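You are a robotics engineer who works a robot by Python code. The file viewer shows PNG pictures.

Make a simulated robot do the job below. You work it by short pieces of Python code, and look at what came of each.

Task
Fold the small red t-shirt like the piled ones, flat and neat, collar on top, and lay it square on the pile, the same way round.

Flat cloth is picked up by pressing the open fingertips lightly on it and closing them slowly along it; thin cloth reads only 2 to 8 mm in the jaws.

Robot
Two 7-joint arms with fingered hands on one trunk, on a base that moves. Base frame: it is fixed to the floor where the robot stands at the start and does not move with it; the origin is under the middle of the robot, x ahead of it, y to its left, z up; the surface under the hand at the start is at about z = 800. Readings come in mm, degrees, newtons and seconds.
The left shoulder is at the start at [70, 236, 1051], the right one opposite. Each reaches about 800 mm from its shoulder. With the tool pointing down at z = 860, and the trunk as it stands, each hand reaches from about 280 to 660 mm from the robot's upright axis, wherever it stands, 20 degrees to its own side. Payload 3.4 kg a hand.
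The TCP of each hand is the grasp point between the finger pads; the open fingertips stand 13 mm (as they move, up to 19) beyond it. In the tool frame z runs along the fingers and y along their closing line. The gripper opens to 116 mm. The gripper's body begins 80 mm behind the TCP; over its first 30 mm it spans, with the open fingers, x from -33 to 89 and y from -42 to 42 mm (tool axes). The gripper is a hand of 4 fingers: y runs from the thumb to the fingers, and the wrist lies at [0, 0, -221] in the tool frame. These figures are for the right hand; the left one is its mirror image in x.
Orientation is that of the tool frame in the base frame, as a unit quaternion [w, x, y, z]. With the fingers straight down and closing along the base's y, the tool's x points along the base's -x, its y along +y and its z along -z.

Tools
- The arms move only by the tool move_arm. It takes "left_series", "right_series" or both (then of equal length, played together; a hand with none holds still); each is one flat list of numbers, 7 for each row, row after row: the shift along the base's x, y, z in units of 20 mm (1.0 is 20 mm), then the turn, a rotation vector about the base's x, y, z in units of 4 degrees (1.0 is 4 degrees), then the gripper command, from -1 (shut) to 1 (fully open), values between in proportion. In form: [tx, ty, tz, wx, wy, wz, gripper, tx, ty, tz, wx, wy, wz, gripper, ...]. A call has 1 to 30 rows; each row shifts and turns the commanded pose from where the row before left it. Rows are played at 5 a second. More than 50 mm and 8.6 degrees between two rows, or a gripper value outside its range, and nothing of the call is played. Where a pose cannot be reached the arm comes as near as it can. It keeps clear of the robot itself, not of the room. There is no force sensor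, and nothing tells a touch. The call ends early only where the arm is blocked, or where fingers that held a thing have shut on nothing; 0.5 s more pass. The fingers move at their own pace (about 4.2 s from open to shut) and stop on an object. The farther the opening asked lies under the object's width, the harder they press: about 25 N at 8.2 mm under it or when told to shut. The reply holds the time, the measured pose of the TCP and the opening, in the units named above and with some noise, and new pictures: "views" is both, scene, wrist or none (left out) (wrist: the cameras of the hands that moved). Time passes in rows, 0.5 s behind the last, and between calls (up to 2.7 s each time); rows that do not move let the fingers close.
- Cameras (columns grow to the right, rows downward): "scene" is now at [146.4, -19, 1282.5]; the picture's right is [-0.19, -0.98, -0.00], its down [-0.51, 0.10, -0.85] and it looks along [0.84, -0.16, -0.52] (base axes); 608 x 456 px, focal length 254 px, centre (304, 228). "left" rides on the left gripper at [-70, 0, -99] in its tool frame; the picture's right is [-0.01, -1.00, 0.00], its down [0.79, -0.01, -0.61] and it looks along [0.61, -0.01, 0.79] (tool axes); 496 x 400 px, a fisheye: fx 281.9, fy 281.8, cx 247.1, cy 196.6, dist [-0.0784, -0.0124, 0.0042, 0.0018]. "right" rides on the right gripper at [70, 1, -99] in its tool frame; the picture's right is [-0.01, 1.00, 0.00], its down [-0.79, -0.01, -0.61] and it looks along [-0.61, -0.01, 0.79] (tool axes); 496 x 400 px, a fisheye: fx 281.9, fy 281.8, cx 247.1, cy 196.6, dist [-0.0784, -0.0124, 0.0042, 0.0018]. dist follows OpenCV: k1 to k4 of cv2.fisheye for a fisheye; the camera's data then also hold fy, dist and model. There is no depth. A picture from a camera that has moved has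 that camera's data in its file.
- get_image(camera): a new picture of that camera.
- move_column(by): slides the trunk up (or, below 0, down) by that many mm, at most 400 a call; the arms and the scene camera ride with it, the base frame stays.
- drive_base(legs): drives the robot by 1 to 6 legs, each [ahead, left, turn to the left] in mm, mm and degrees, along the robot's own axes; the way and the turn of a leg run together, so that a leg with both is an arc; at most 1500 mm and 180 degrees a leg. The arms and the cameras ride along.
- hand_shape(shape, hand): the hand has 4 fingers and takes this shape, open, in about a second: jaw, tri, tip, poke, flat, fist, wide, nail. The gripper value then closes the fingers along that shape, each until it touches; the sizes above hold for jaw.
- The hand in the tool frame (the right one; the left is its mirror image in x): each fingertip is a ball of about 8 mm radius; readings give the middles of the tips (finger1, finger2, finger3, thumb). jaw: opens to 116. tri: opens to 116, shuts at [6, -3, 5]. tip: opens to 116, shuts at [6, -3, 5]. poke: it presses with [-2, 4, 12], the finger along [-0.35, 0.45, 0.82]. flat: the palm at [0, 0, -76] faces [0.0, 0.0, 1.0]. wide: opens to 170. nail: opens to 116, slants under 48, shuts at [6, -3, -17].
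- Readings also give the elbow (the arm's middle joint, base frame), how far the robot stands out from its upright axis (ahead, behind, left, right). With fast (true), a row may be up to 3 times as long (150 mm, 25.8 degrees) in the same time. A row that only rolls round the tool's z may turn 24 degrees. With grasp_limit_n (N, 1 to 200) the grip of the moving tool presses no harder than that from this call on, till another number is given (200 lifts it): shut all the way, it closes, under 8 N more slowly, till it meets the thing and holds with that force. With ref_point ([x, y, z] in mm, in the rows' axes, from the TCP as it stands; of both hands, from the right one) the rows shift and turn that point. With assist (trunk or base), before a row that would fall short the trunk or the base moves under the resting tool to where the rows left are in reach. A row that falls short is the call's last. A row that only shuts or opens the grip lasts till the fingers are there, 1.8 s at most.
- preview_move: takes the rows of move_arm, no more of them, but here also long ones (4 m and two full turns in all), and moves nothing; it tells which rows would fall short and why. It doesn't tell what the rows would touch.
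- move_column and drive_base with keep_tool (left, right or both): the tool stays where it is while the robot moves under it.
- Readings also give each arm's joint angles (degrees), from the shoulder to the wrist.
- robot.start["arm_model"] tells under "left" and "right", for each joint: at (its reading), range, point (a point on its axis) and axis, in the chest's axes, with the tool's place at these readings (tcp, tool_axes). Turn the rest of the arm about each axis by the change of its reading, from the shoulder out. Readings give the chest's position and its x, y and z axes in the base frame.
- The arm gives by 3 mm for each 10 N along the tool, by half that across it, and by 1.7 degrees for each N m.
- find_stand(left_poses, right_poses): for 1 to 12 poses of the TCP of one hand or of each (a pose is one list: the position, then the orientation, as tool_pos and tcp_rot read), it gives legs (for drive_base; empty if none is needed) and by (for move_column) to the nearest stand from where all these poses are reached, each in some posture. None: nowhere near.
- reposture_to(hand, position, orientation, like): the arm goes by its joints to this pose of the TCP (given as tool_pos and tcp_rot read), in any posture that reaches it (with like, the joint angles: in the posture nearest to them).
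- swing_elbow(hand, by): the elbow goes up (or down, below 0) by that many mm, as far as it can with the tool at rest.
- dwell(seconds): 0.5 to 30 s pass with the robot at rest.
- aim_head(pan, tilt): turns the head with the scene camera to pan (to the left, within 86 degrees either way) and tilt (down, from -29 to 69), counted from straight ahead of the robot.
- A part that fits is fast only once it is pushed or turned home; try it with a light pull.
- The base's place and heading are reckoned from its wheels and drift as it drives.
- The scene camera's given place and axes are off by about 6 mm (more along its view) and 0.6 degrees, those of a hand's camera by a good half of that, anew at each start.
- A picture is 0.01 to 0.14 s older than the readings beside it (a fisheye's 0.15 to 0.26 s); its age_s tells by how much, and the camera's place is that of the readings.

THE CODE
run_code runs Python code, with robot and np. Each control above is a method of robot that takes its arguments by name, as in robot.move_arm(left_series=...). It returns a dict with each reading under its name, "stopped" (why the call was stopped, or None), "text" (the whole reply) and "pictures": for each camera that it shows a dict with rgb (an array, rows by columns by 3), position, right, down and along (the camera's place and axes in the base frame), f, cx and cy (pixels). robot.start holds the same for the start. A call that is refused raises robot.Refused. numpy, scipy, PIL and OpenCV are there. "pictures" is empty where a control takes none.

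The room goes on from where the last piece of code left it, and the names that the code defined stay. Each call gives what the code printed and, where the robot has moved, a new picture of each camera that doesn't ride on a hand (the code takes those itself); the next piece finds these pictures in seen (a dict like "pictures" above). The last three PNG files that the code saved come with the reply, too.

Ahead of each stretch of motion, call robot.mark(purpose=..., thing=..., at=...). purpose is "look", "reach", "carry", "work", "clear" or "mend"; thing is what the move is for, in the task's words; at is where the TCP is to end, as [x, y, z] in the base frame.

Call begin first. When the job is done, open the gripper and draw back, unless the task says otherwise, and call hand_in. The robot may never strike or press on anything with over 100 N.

Request:
begin()

```text
The code runs in /workdir/runs/start0.
clock: 0.0
left_tool_pos: [549.1, 118.7, 1117.6]
left_tcp_rot: [0.0, 0.0, 1.0, 0.0]
left_finger_gap: 115.9
left_shape: jaw
left_fingertips: [[-19.1, 66.6, 5.5], [19.2, 65.6, 5.2], [19.3, -66.1, 5.1], [-19.3, -65.8, 5.1]]
left_joint angles: [133.8, 0.8, -134.1, 33.6, -33.5, 107.4, -66.1]
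left_elbow: [281.0, 219.0, 1226.0]
right_tool_pos: [389.7, -305.5, 1148.8]
right_tcp_rot: [-0.001, 0.0, 1.0, 0.001]
right_finger_gap: 115.9
right_shape: jaw
right_fingertips: [[19.3, 66.0, 5.4], [-19.0, 66.0, 5.0], [-18.6, -66.7, 4.8], [18.9, -65.8, 5.8]]
right_joint angles: [-6.2, 139.6, 32.2, 87.9, -38.9, 106.2, 113.5]
right_elbow: [118.0, -402.0, 1265.0]
trunk travel left (down, up): [-558.0, 382.0]
robot x, y, heading: [0.3, -0.6, -0.2]
stands out: [640.0, 260.0, 300.0, 480.0]
chest position: [2.7, -0.9, 1050.9]
chest axes: [[1.0, 0.0, -0.0025], [0.0, 1.0, 0.0009], [0.0025, -0.0009, 1.0]]
head pan, tilt: [-10.9, 31.4]
at 0 s; pictures: scene
```

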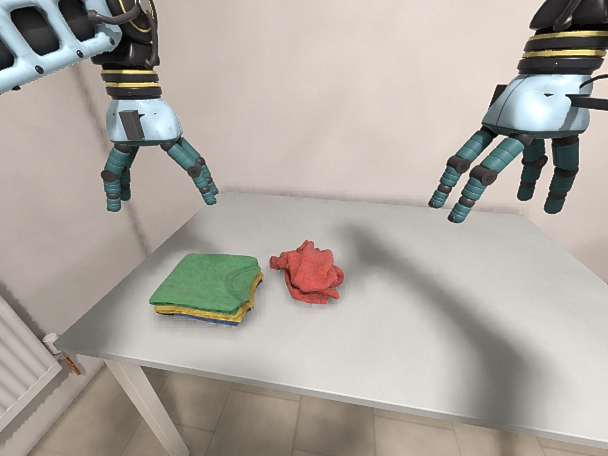

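```python
from PIL import Image
import cv2, json
print(robot.start.keys())
print(robot.start['text'])
print(robot.start['arm_model'])
pics={}
for c in ['scene','left','right']:
    r=robot.get_image(camera=c)
    p=r['pictures'][c]
    pics[c]=p
    print(c,{k:v for k,v in p.items() if k!='rgb'})
    im=Image.fromarray(p['rgb'])
    im.resize((im.width*2,im.height*2),Image.LANCZOS).save(f'{c}0.png')
```

```text
dict_keys(['stopped', 'text', 'clock', 'left_tool_pos', 'left_tcp_rot', 'left_finger_gap', 'left_shape', 'left_fingertips', 'left_joint angles', 'left_elbow', 'right_tool_pos', 'right_tcp_rot', 'right_finger_gap', 'right_shape', 'right_fingertips', 'right_joint angles', 'right_elbow', 'trunk travel left (down, up)', 'robot x, y, heading', 'stands out', 'chest position', 'chest axes', 'head pan, tilt', 'pictures', 'arm_model'])
clock: 0.0
left_tool_pos: [549.1, 118.7, 1117.6]
left_tcp_rot: [0.0, 0.0, 1.0, 0.0]
left_finger_gap: 115.9
left_shape: jaw
left_fingertips: [[-19.1, 66.6, 5.5], [19.2, 65.6, 5.2], [19.3, -66.1, 5.1], [-19.3, -65.8, 5.1]]
left_joint angles: [133.8, 0.8, -134.1, 33.6, -33.5, 107.4, -66.1]
left_elbow: [281.0, 219.0, 1226.0]
right_tool_pos: [389.7, -305.5, 1148.8]
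right_tcp_rot: [-0.001, 0.0, 1.0, 0.001]
right_finger_gap: 115.9
right_shape: jaw
right_fingertips: [[19.3, 66.0, 5.4], [-19.0, 66.0, 5.0], [-18.6, -66.7, 4.8], [18.9, -65.8, 5.8]]
right_joint angles: [-6.2, 139.6, 32.2, 87.9, -38.9, 106.2, 113.5]
right_elbow: [118.0, -402.0, 1265.0]
trunk travel left (down, up): [-558.0, 382.0]
robot x, y, heading: [0.3, -0.6, -0.2]
stands out: [640.0, 260.0, 300.0, 480.0]
chest position: [2.7, -0.9, 1050.9]
chest axes: [[1.0, 0.0, -0.0025], [0.0, 1.0, 0.0009], [0.0025, -0.0009, 1.0]]
head pan, tilt: [-10.9, 31.4]
{'left': {'at': [133.79, 0.81, -134.12, 33.65, -33.46, 107.44, -66.12], 'range': [[-66.0, 170.0], [-23.0, 147.0], [-147.0, 147.0], [2.0, 144.0], [-164.0, 164.0], [-115.0, 115.0], [-172.0, 172.0]], 'point': [[67.3, 170.1, 0.1], [67.3, 237.0, 0.1], [126.4, 238.2, 57.0], [278.3, 220.5, 175.6], [362.7, 200.4, 228.0], [542.4, 120.8, 290.7], [542.7, 120.7, 235.7]], 'axis': [[0.0, -1.0, 0.0009], [-0.6939, 0.0006, 0.7201], [-0.72, -0.0148, -0.6938], [0.491, 0.6957, -0.5244], [-0.8711, 0.3856, -0.304], [0.4045, 0.9145, 0.001], [-0.0045, 0.0009, 1.0]], 'slides': [False, False, False, False, False, False, False], 'tcp': [543.4, 120.6, 69.3], 'tool_axes': [[-1.0, -0.0004, -0.0045], [-0.0004, 1.0, -0.0009], [0.0045, -0.0009, -1.0]]}, 'right': {'at': [-6.22, 139.64, 32.23, 87.89, -38.88, 106.15, 113.47], 'range': [[-66.0, 170.0], [-23.0, 147.0], [-147.0, 147.0], [2.0, 144.0], [-164.0, 164.0], [-115.0, 115.0], [-172.0, 172.0]], 'point': [[67.3, -168.3, 0.4], [67.3, -235.2, 0.5], [73.9, -288.3, 62.7], [114.6, -400.4, 215.1], [201.4, -382.3, 263.9], [383.1, -303.3, 321.9], [383.3, -303.4, 266.9]], 'axis': [[0.0, -1.0, 0.0009], [-0.9944, 0.0001, 0.1059], [0.0807, -0.6469, 0.7583], [-0.4723, 0.6451, 0.6006], [0.8801, 0.3825, 0.2812], [-0.398, 0.9174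, -0.0022], [0.0037, -0.0008, -1.0]], 'slides': [False, False, False, False, False, False, False], 'tcp': [383.9, -303.5, 100.5], 'tool_axes': [[-1.0, 0.0002, -0.0037], [0.0002, 1.0, -0.0008], [0.0037, -0.0008, -1.0]]}}
scene {'position': array([ 146.4,  -19. , 1282.5]), 'right': array([-1.889e-01, -9.820e-01, -4.000e-04]), 'down': array([-0.5144,  0.0993, -0.8518]), 'along': array([ 0.8365, -0.1607, -0.5239]), 'f': 253.7, 'cx': 304.0, 'cy': 228.0, 'age_s': 0.041}
left {'position': array([ 618.6,  119.9, 1218.3]), 'right': array([ 1.28e-02, -1.00e+00, -9.00e-04]), 'down': array([-0.795 , -0.0107,  0.6065]), 'along': array([-0.6065, -0.0071, -0.795 ]), 'f': 281.9, 'cx': 247.1, 'cy': 196.6, 'fy': 281.8, 'dist': array([-0.0784, -0.0124,  0.0042,  0.0018]), 'model': 'fisheye', 'age_s': 0.243}
right {'position': array([ 320.1, -304.8, 1248.1]), 'right': array([5.8e-03, 1.0e+00, 7.0e-04]), 'down': array([ 0.7953, -0.0051,  0.6062]), 'along': array([ 0.6062, -0.003 , -0.7952]), 'f': 281.9, 'cx': 247.1, 'cy': 196.6, 'fy': 281.8, 'dist': array([-0.0784, -0.0124,  0.0042,  0.0018]), 'model': 'fisheye', 'age_s': 0.163}
at 0 s; pictures: scene0.png, left0.png, right0.png
```

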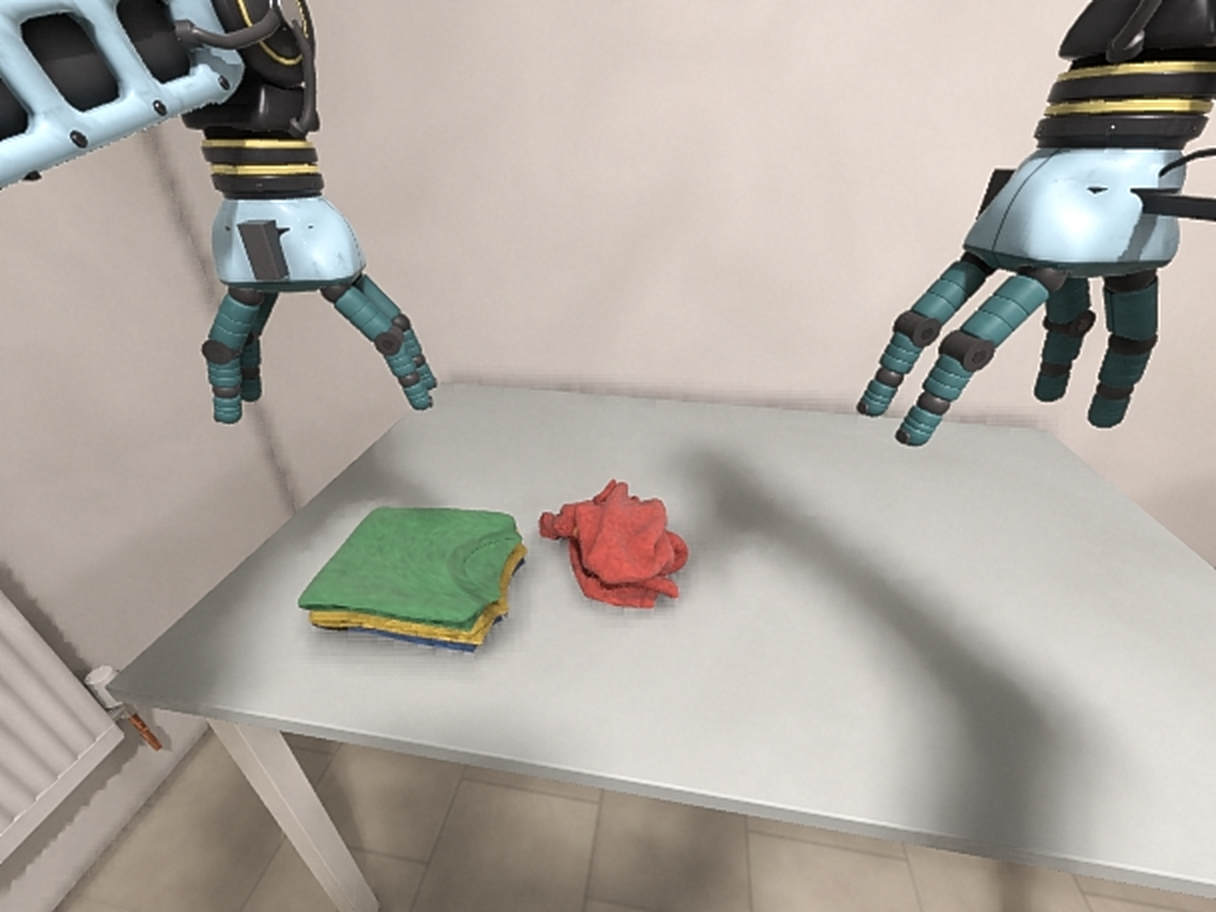

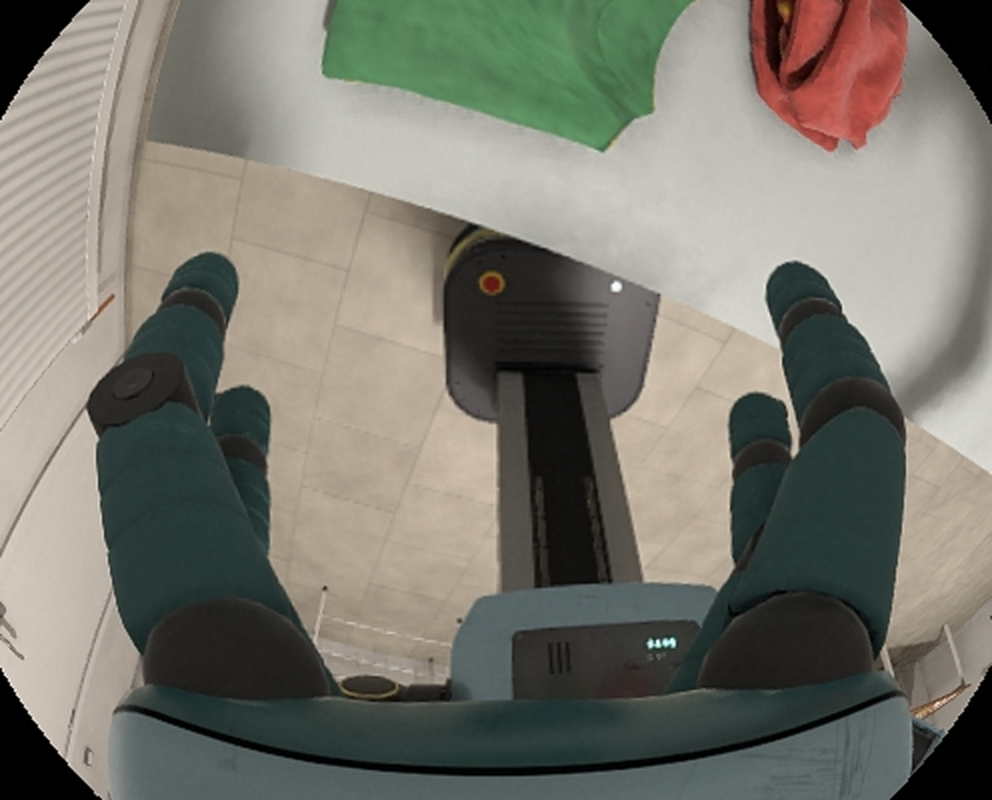

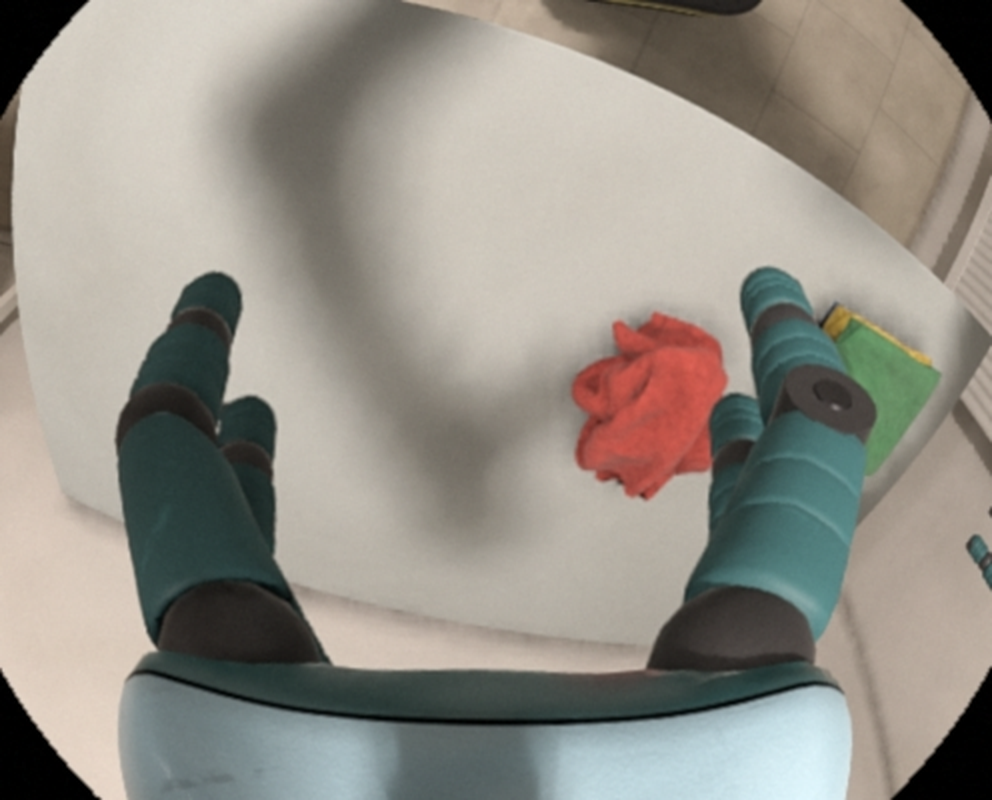

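```python
from scipy.spatial.transform import Rotation as Rot
from PIL import ImageDraw
def proj(p,P):
    P=np.asarray(P,float); d=P-p['position']
    x=d@p['right']; y=d@p['down']; z=d@p['along']
    if p.get('model')=='fisheye':
        r=np.hypot(x,y); th=np.arctan2(r,z); k=p['dist']
        thd=th*(1+k[0]*th**2+k[1]*th**4+k[2]*th**6+k[3]*th**8)
        s=thd/np.maximum(r,1e-9)
        u=p['cx']+p['f']*x*s; v=p['cy']+p['fy']*y*s
        bad=th>1.35
    else:
        u=p['cx']+p['f']*x/z; v=p['cy']+p['f']*y/z
        bad=z<=0
    u=np.where(bad,-1e4,u); v=np.where(bad,-1e4,v)
    return np.stack([u,v],-1)
def ray(p,u,v):
    if p.get('model')=='fisheye':
        a=(u-p['cx'])/p['f']; b=(v-p['cy'])/p['fy']; thd=np.hypot(a,b); k=p['dist']; th=thd
        for i in range(30):
            th=thd/(1+k[0]*th**2+k[1]*th**4+k[2]*th**6+k[3]*th**8)
        s=np.sin(th)/max(thd,1e-9); d=a*s*p['right']+b*s*p['down']+np.cos(th)*p['along']
    else:
        d=(u-p['cx'])/p['f']*p['right']+(v-p['cy'])/p['f']*p['down']+p['along']
    return d/np.linalg.norm(d)
def onz(p,u,v,z=800):
    d=ray(p,u,v); return p['position']+d*(z-p['position'][2])/d[2]
def tri(*obs):
    A=np.zeros((3,3));b=np.zeros(3)
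    for p,u,v in obs:
        d=ray(p,u,v); M=np.eye(3)-np.outer(d,d); A+=M; b+=M@p['position']
    X=np.linalg.solve(A,b)
    err=[np.linalg.norm(np.cross(X-p['position'],ray(p,u,v))) for p,u,v in obs]
    return X.round(1),np.round(err,1)
def ortho(p,z=800,xr=(200,1100),yr=(-700,600),s=1.0,name=None,grid=100):
    # top view: up=+x, left=+y
    H=int((xr[1]-xr[0])*s);W=int((yr[1]-yr[0])*s)
    X=xr[1]-(np.arange(H)+.5)/s; Y=yr[1]-(np.arange(W)+.5)/s
    XX,YY=np.meshgrid(X,Y,indexing='ij')
    uv=proj(p,np.stack([XX,YY,np.full_like(XX,z)],-1)).astype(np.float32)
    im=cv2.remap(p['rgb'],uv[...,0],uv[...,1],cv2.INTER_CUBIC)
    if name:
        I=Image.fromarray(im); D=ImageDraw.Draw(I,'RGBA')
        if grid:
          for x in range(int(np.ceil(xr[0]/grid))*grid,int(xr[1])+1,grid):
            D.line([(0,(xr[1]-x)*s),(W,(xr[1]-x)*s)],fill=(0,0,255,60)); D.text((2,(xr[1]-x)*s),str(x),fill=(0,0,200,255))
          for y in range(int(np.ceil(yr[0]/grid))*grid,int(yr[1])+1,grid):
            D.line([((yr[1]-y)*s,0),((yr[1]-y)*s,H)],fill=(0,0,255,60)); D.text(((yr[1]-y)*s+2,2),str(y),fill=(0,0,200,255))
        I.save(name)
    return im
def crop(p,box,k,name):
    im=Image.fromarray(p['rgb']).crop(box); im.resize((int(im.width*k),int(im.height*k)),Image.BICUBIC).save(name)
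ortho(pics['scene'],name='o1.png',xr=(100,1200),yr=(-1100,600),s=0.7)
ortho(pics['left'],name='o2.png',xr=(200,800),yr=(-300,600),s=1.2)
crop(pics['scene'],(135,225,365,340),5,'c1.png')
```

```text
at 0 s; pictures: o1.png, o2.png, c1.png
```

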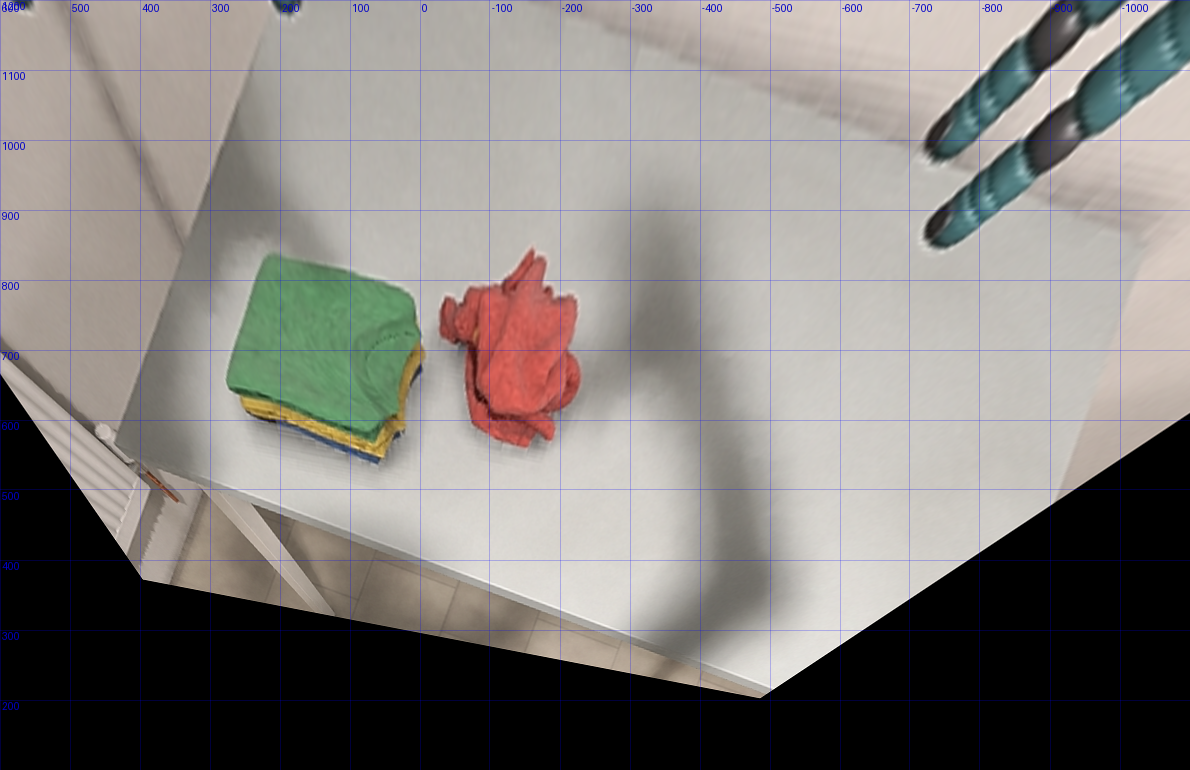

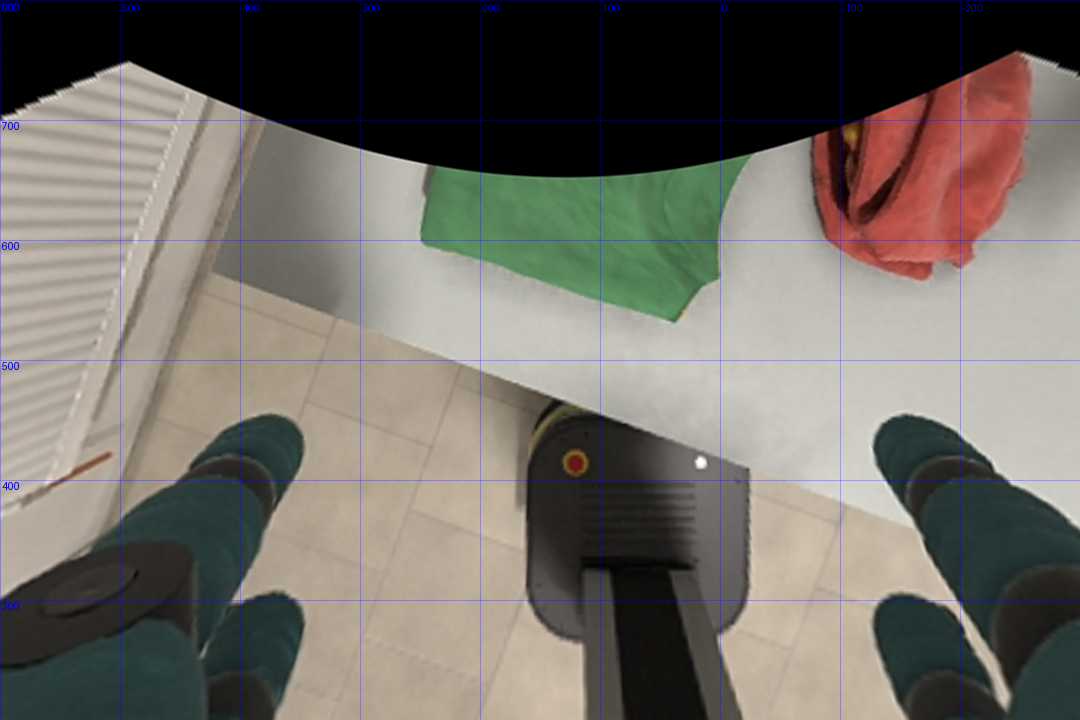

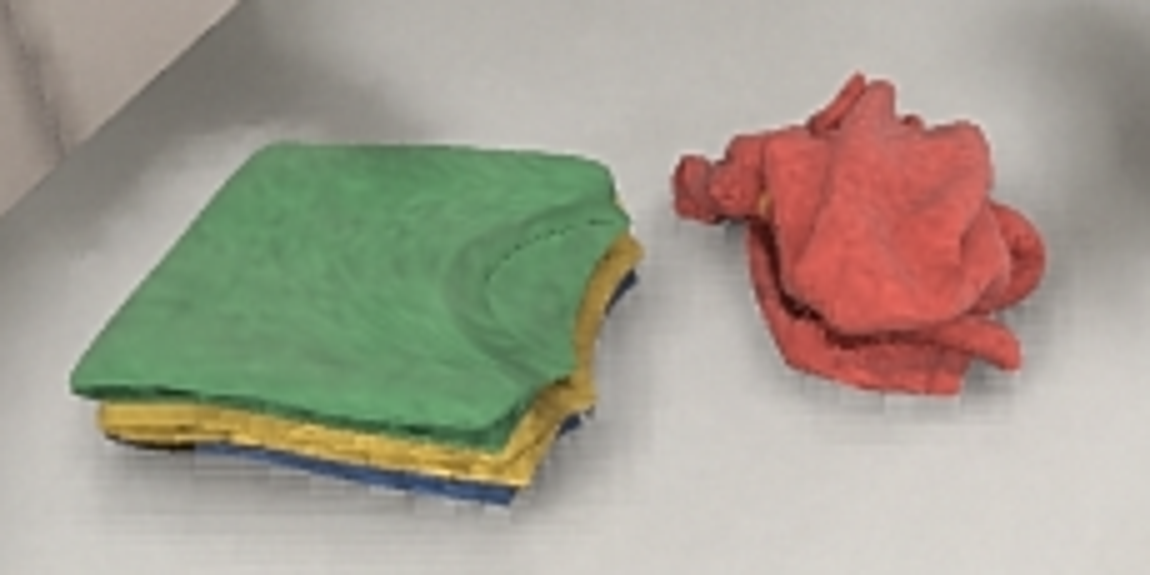

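```python
S=pics['scene'];L=pics['left'];R=pics['right']
# table near edge
for p,pts in [(S,[(55,343),(300,388),(606,437)]),(L,[(74,70),(240,112),(480,228)]),(R,[(204,0),(380,66),(490,158)])]:
    print([onz(p,*q).round() for q in pts])
# pile corners
cs=lambda x,y:(135+x/5-.5,225+y/5-.5)
print('near-left',tri((S,*cs(73,382)),(L,161.5,37)))
print('near-right',tri((S,*cs(490,428)),(L,302,75)))
print('neck near',tri((S,*cs(575,368)),(L,327,56)))
print('near-left R',tri((S,*cs(73,382)),(R,470,186)))
crop(L,(350,0,480,100),8,'c1.png')
crop(R,(270,140,400,265),8,'c2.png')
crop(S,(260,230,360,315),10,'c3.png')
```

```text
[array([565., 431., 800.]), array([381., -57., 800.]), array([ 220., -510.,  800.])]
[array([572., 421., 800.]), array([466., 129., 800.]), array([ 184., -628.,  800.])]
[array([ 281., -371.,  800.]), array([379., -75., 800.]), array([534., 354., 800.])]
near-left (array([599.2, 238.4, 849.5]), array([5.4, 5.4]))
near-right (array([540.3,  53.8, 850.9]), array([7.9, 7.9]))
neck near (array([571.7,  19.4, 847.1]), array([6.9, 6.9]))
near-left R (array([603.1, 246.7, 842.4]), array([2.8, 2.8]))
at 0 s; pictures: c1.png, c2.png, c3.png
```

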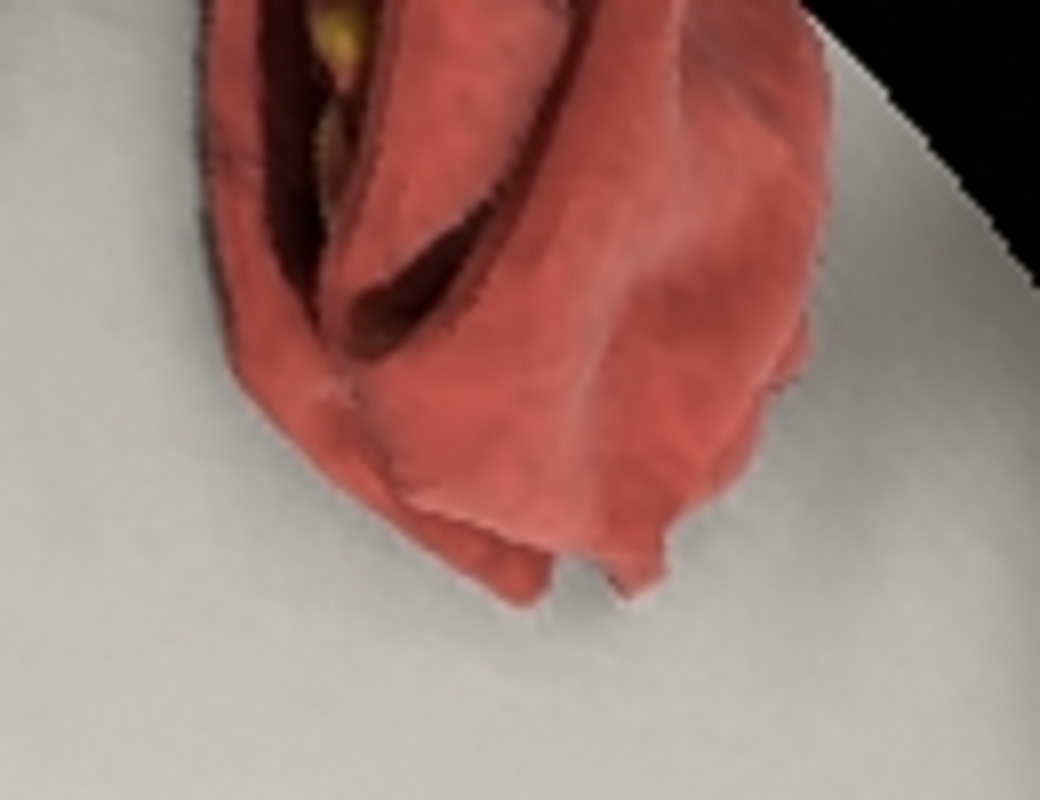

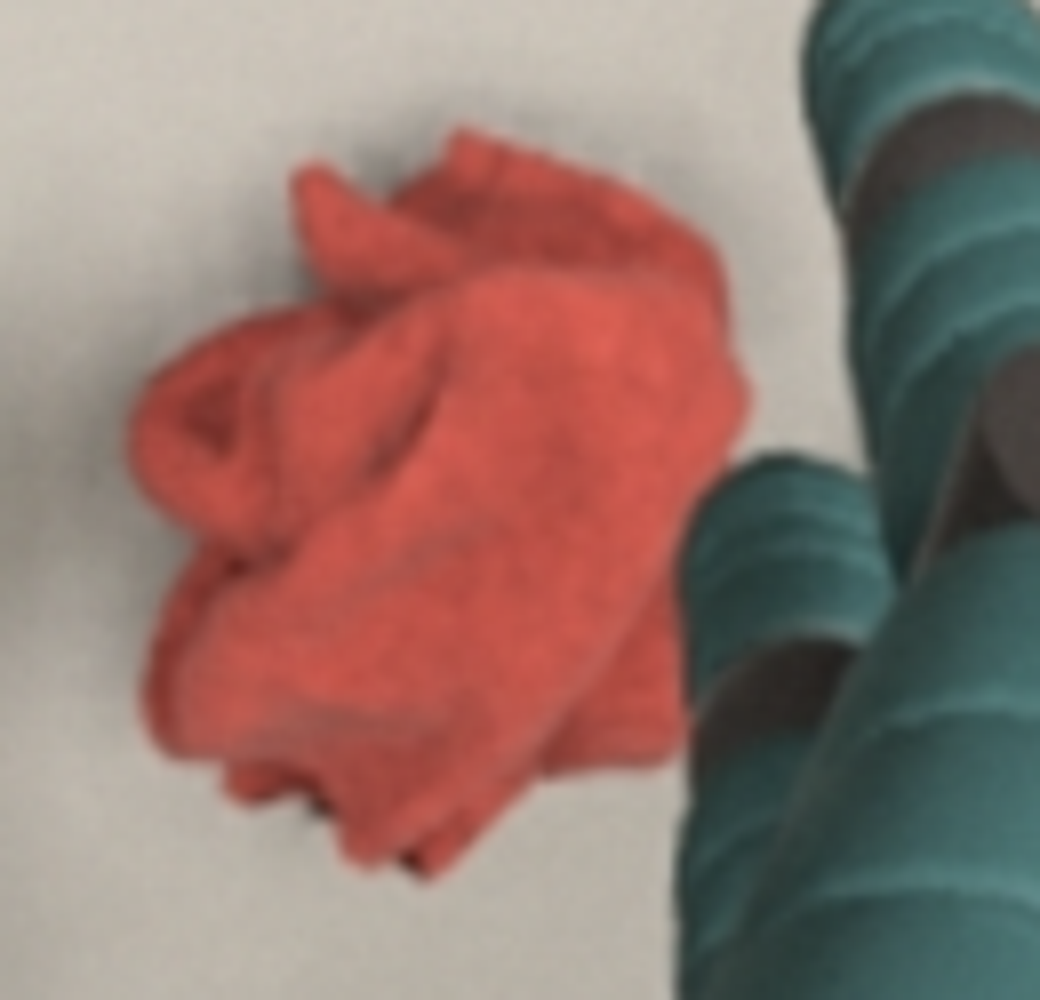

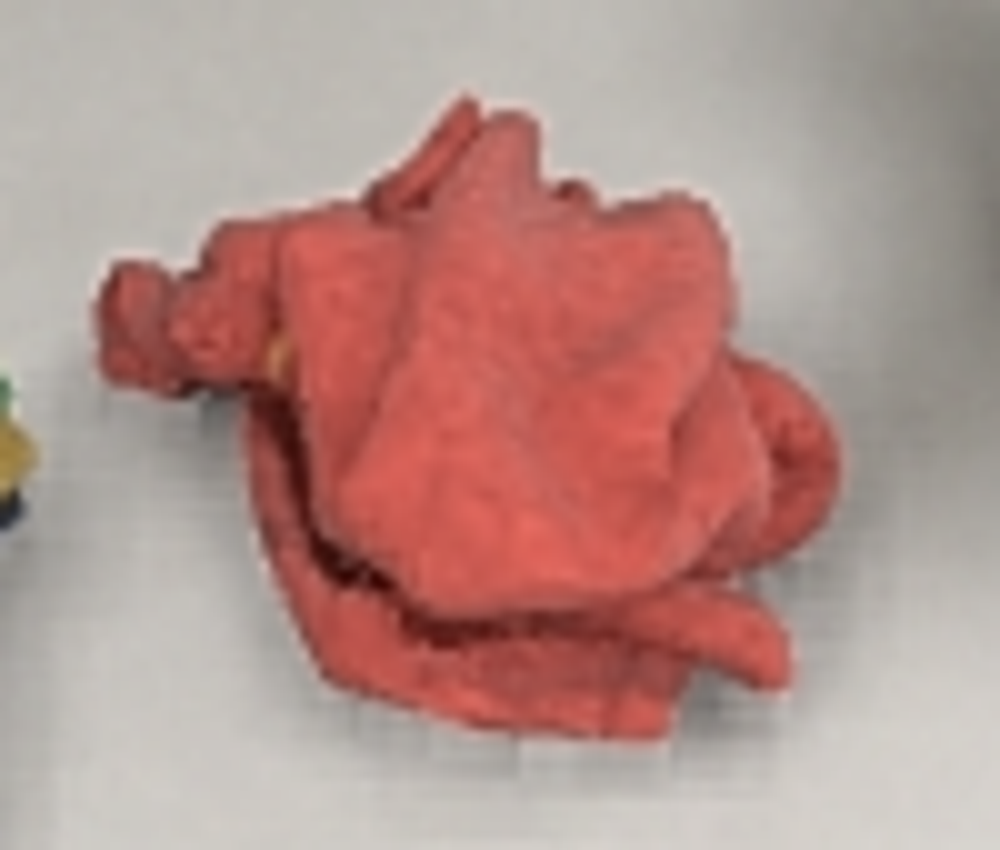

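```python
robot.mark(purpose="reach",thing="red t-shirt",at=[620,-120,900])
d=Rot.from_euler('z',-10,degrees=True).apply([120,0,0])
r=robot.drive_base(legs=[[float(d[0]),float(d[1]),-19.8]])
print(r['text'])
r=robot.aim_head(pan=4,tilt=52)
print(r['text'])
S1=r['pictures']['scene']
```

```text
clock: 2.2
left_tool_pos: [668.9, -109.5, 1118.0]
left_tcp_rot: [-0.001, 0.169, 0.986, 0.001]
left_finger_gap: 115.9
left_shape: jaw
left_fingertips: [[-19.1, 66.6, 5.5], [19.2, 65.6, 5.2], [19.3, -66.1, 5.1], [-19.3, -65.8, 5.1]]
left_joint angles: [133.7, 0.7, -134.1, 33.4, -33.5, 107.6, -66.2]
left_elbow: [450.0, 74.0, 1226.0]
right_tool_pos: [377.4, -456.6, 1149.3]
right_tcp_rot: [-0.001, 0.169, 0.986, 0.001]
right_finger_gap: 115.9
right_shape: jaw
right_fingertips: [[19.3, 66.0, 5.4], [-19.0, 66.0, 5.0], [-18.6, -66.7, 4.8], [18.9, -65.8, 5.8]]
right_joint angles: [-6.2, 139.6, 32.2, 87.9, -38.8, 106.2, 113.4]
right_elbow: [90.0, -457.0, 1265.0]
trunk travel left (down, up): [-558.0, 382.0]
robot x, y, heading: [113.9, -37.7, -19.5]
stands out: [640.0, 260.0, 300.0, 480.0]
chest position: [113.8, -40.8, 1050.9]
chest axes: [[0.9432, -0.3322, -0.0021], [0.3322, 0.9432, 0.0007], [0.0018, -0.0013, 1.0]]
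head pan, tilt: [-10.9, 31.4]
clock: 3.4
left_tool_pos: [669.4, -109.9, 1117.6]
left_tcp_rot: [-0.001, 0.169, 0.986, 0.001]
left_finger_gap: 115.9
left_shape: jaw
left_fingertips: [[-19.1, 66.6, 5.5], [19.2, 65.6, 5.2], [19.3, -66.1, 5.1], [-19.3, -65.8, 5.1]]
left_joint angles: [133.7, 0.7, -134.1, 33.4, -33.5, 107.6, -66.2]
left_elbow: [450.0, 73.0, 1226.0]
right_tool_pos: [378.0, -457.0, 1149.0]
right_tcp_rot: [-0.001, 0.169, 0.986, 0.001]
right_finger_gap: 115.9
right_shape: jaw
right_fingertips: [[19.3, 66.0, 5.4], [-19.0, 66.0, 5.0], [-18.6, -66.7, 4.8], [18.9, -65.8, 5.8]]
right_joint angles: [-6.2, 139.6, 32.2, 87.8, -38.8, 106.2, 113.4]
right_elbow: [90.0, -457.0, 1265.0]
trunk travel left (down, up): [-558.0, 382.0]
robot x, y, heading: [113.9, -37.7, -19.5]
stands out: [640.0, 260.0, 300.0, 480.0]
chest position: [114.3, -41.2, 1050.9]
chest axes: [[0.9432, -0.3322, -0.0025], [0.3322, 0.9432, 0.0009], [0.0021, -0.0017, 1.0]]
head pan, tilt: [3.9, 51.9]
at 3 s; pictures: scene
```

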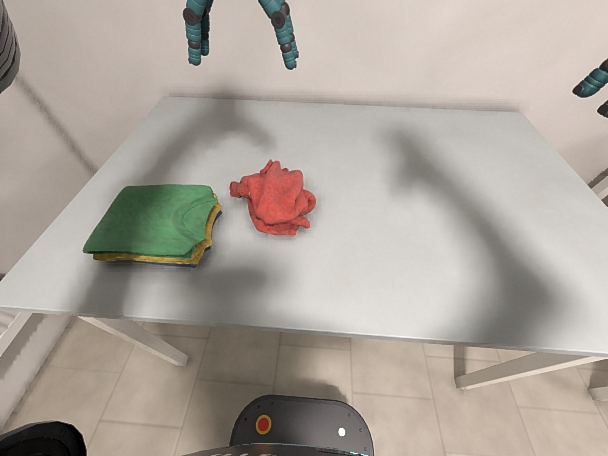

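```python
TH=-19.8
RT=Rot.from_euler('z',TH,degrees=True); OT=np.array([113.9,-37.7,0])
toT=lambda P:RT.inv().apply(np.asarray(P,float)-OT)
toB=lambda P:RT.apply(np.asarray(P,float))+OT
def camT(p):
    q=dict(p); q['position']=toT(p['position'])
    for k in ['right','down','along']: q[k]=RT.inv().apply(np.array(p[k],float))
    return q
def snap(*cs):
    out=[camT(robot.get_image(camera=c)['pictures'][c]) for c in cs]
    return out if len(out)>1 else out[0]
def avg(c,n=6):
    ps=[snap(c) for i in range(n)]
    q=dict(ps[-1]); q['rgb']=np.mean([p['rgb'].astype(float) for p in ps],0).round().astype(np.uint8); return q
S0,L0,R0=camT(S),camT(L),camT(R)
S1,L1,R1=avg('scene'),avg('left'),avg('right')
ortho(S1,name='o1.png',xr=(200,1100),yr=(-700,650),s=0.9)
crop(S1,(220,150,330,245),10,'c1.png')
crop(L1,(0,0,496,400),2,'c2.png')
```

```text
at 3 s; pictures: o1.png, c1.png, c2.png
```

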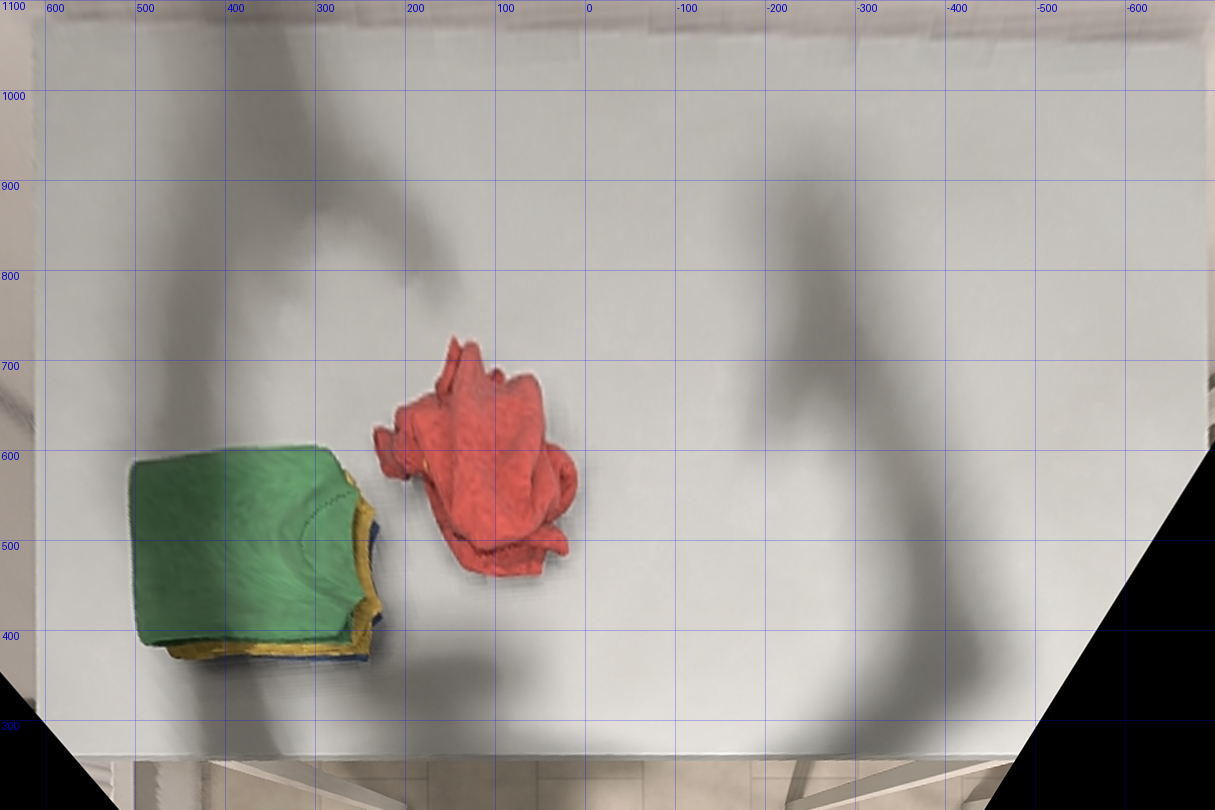

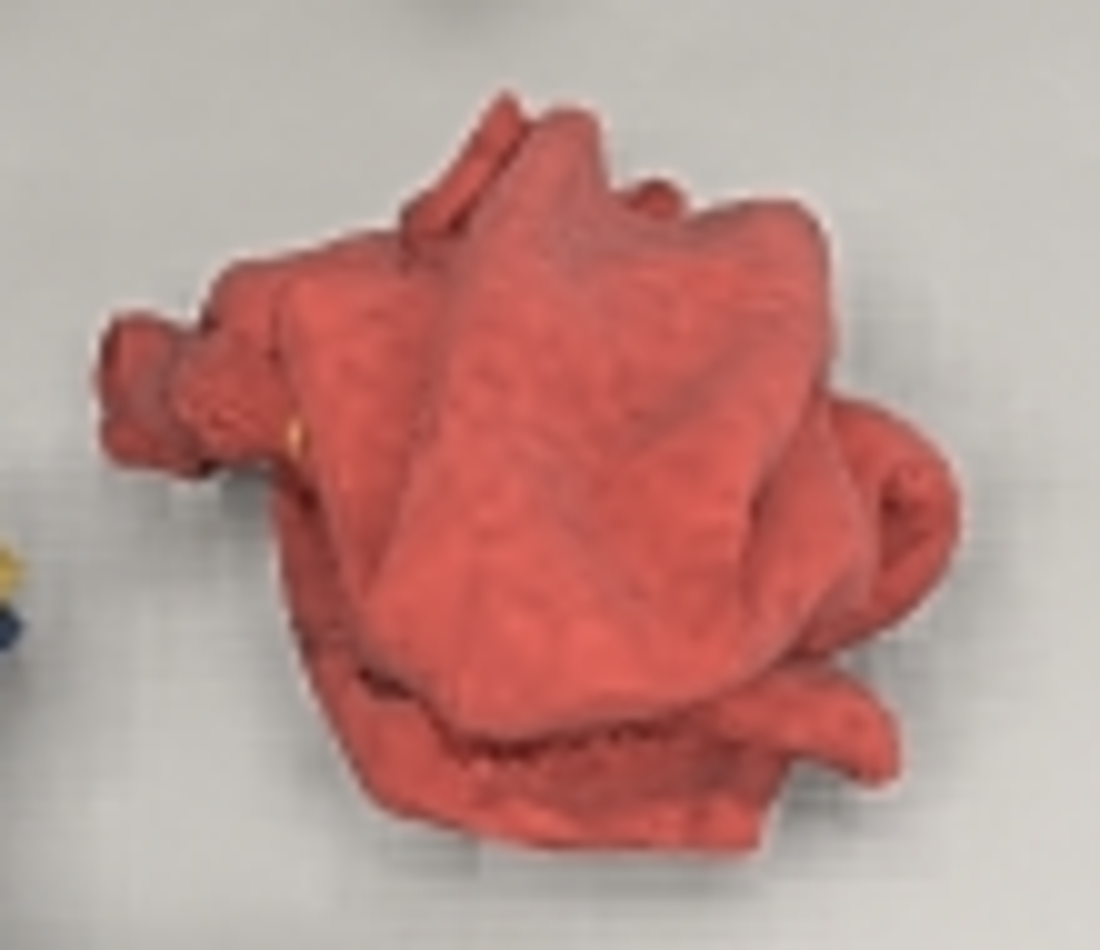

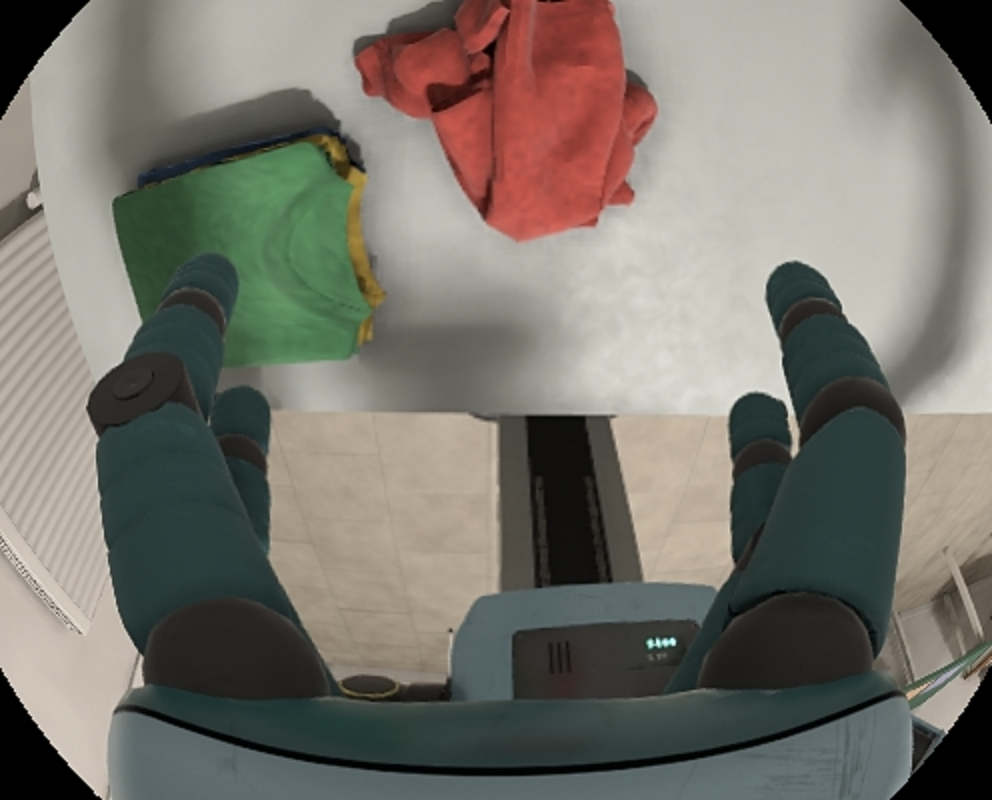

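```python
crop(L1,(165,0,340,130),7,'c1.png')
ortho(L1,z=848,name='o1.png',xr=(330,630),yr=(180,520),s=3,grid=50)
ortho(S1,z=848,name='o2.png',xr=(330,630),yr=(180,520),s=3,grid=50)
```

```text
at 3 s; pictures: c1.png, o1.png, o2.png
```

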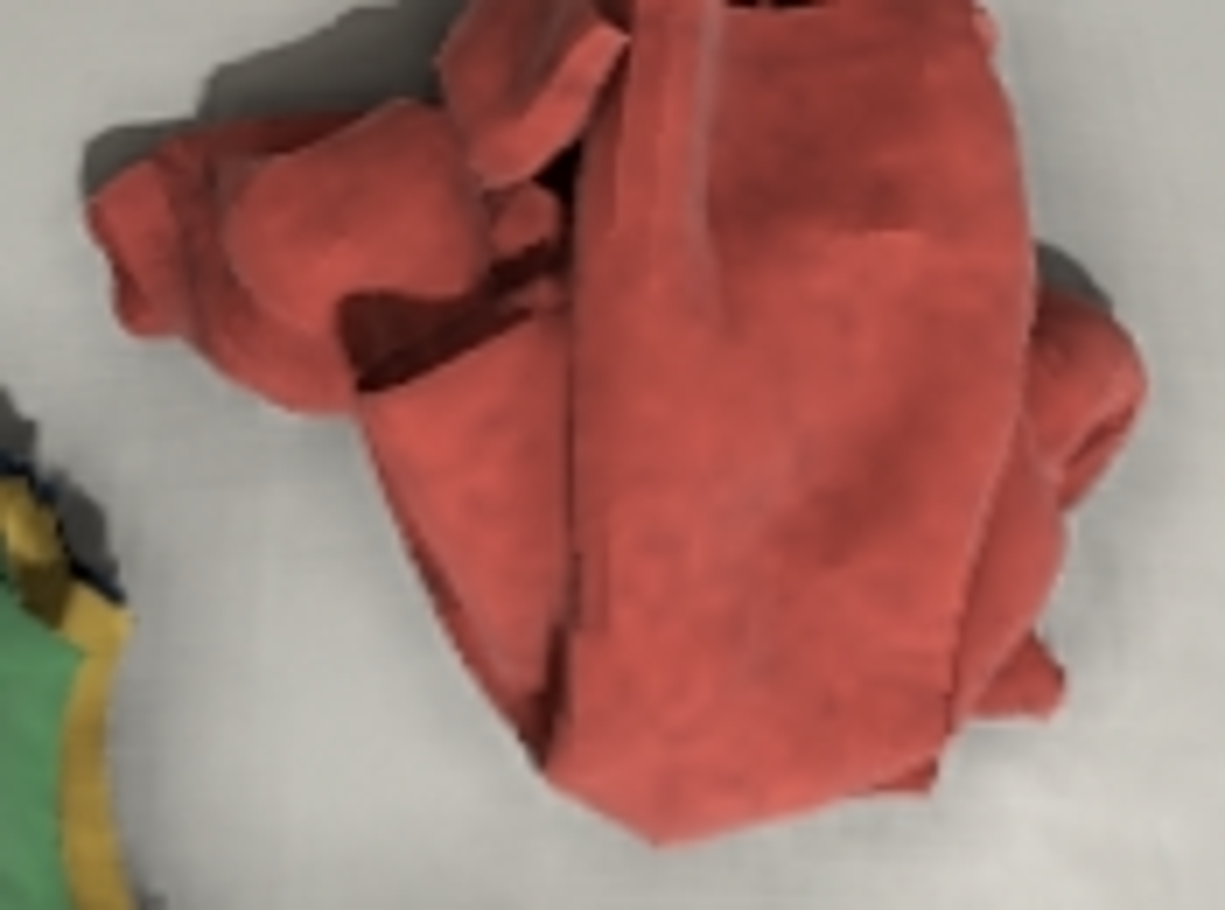

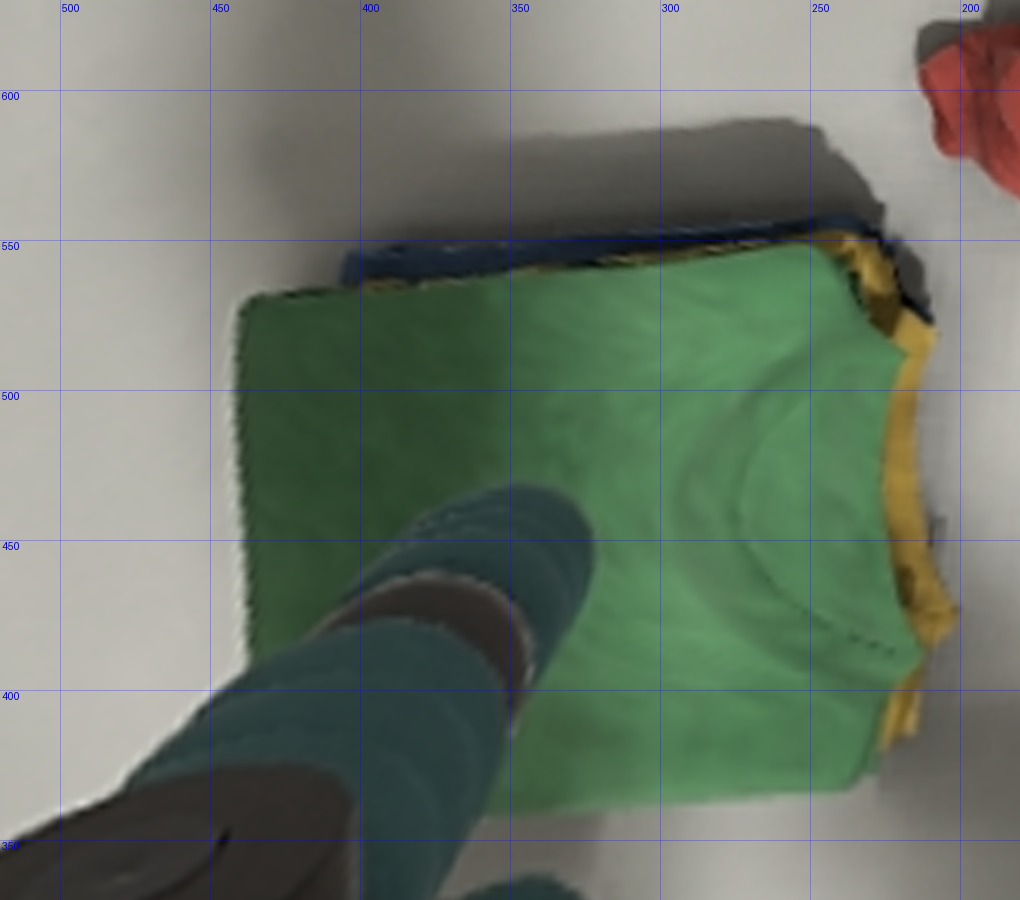

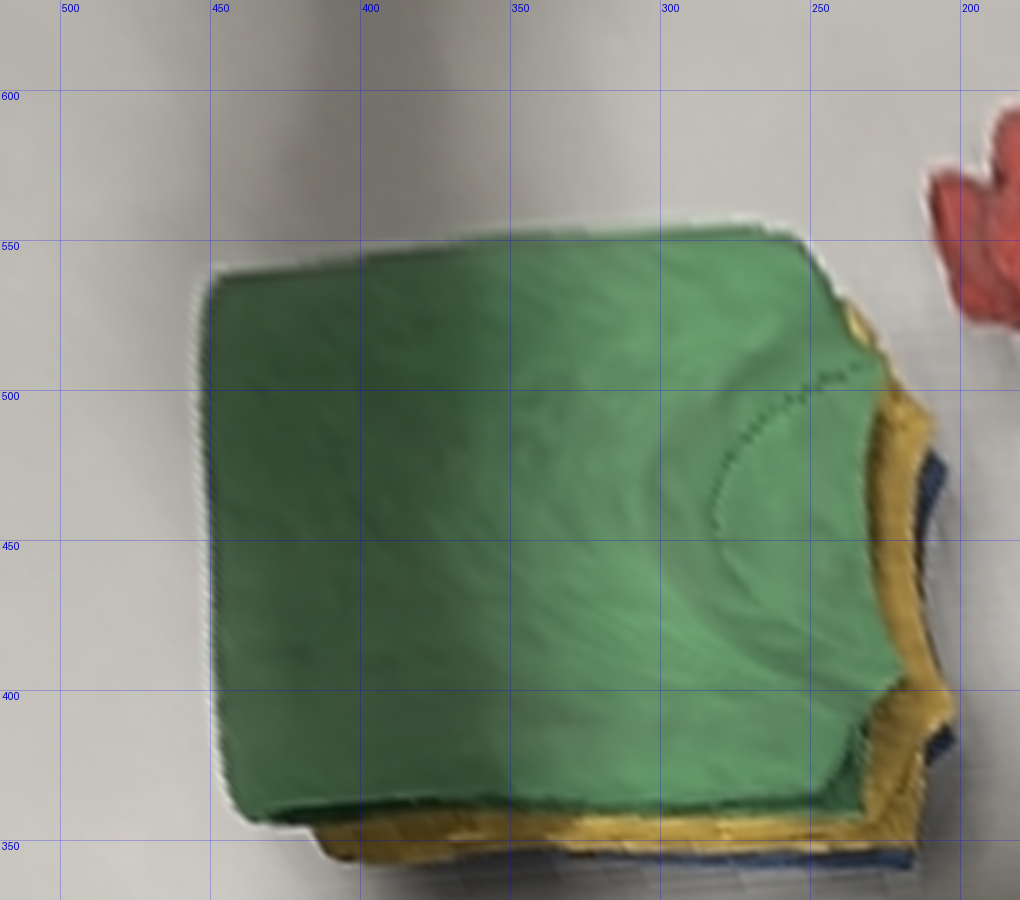

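```python
s0=lambda x,y:(S0,260+x/10-.5,230+y/10-.5)
s1=lambda x,y:(S1,220+x/10-.5,150+y/10-.5)
l0=lambda x,y:(L0,350+x/8-.5,y/8-.5)
l1=lambda x,y:(L1,165+x/7-.5,y/7-.5)
r0=lambda x,y:(R0,270+x/8-.5,140+y/8-.5)
print('B corner',tri(s0(668,738),s1(757,850),l0(528,605),l1(933,793),r0(462,128)))
print('B2 tip',tri(s0(787,685),s1(893,780),l0(630,598),l1(1055,715),r0(305,168)))
print('heap near',tri(s0(430,605),s1(470,735),l0(400,495),l1(660,845)))
print('heap nearleft',tri(s0(335,510),s1(365,625),l1(545,775)))
print('A near-left',tri(s0(108,378),s1(108,458),l1(125,328)))
print('A far-left',tri(s0(112,268),s1(112,322),l1(92,205)))
print('flap',tri(s0(285,235),s1(285,290),l1(360,395)))
print('far tip',tri(s0(468,100),s1(507,95),l1(628,38),r0(430,878)))
print('right loop',tri(s0(840,470),s1(958,500),l1(1145,375),r0(132,440)))
print('pile corner', onz(L1,161.5,66,815), onz(L1,183,86,815))
```

```text
B corner (array([465. ,  40.8, 802.4]), array([ 5.4,  8.2, 11. ,  2.1,  0.6]))
B2 tip (array([487. ,  12.7, 800.8]), array([4.6, 7.3, 8.3, 0.6, 2.7]))
heap near (array([464. , 101.6, 837.8]), array([4.3, 7. , 9.4, 1.2]))
heap nearleft (array([481.7, 129. , 844.3]), array([1.8, 4. , 2.7]))
A near-left (array([574.4, 219. , 796.6]), array([4.2, 4.7, 0.7]))
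A far-left (array([605.3, 222.9, 813.3]), array([2.5, 4.1, 1.7]))
flap (array([565.2, 160.9, 863. ]), array([3.4, 4. , 0.7]))
far tip (array([637.7, 118. , 863.8]), array([2. , 7.2, 3.9, 3.5]))
right loop (array([571.7,   3.7, 799.5]), array([5.7, 5.5, 4.1, 3.5]))
pile corner [548.27698742 247.49463407 815.        ] [513.13468884 215.68936226 815.        ]
at 3 s; pictures: none, as the robot has not moved
```

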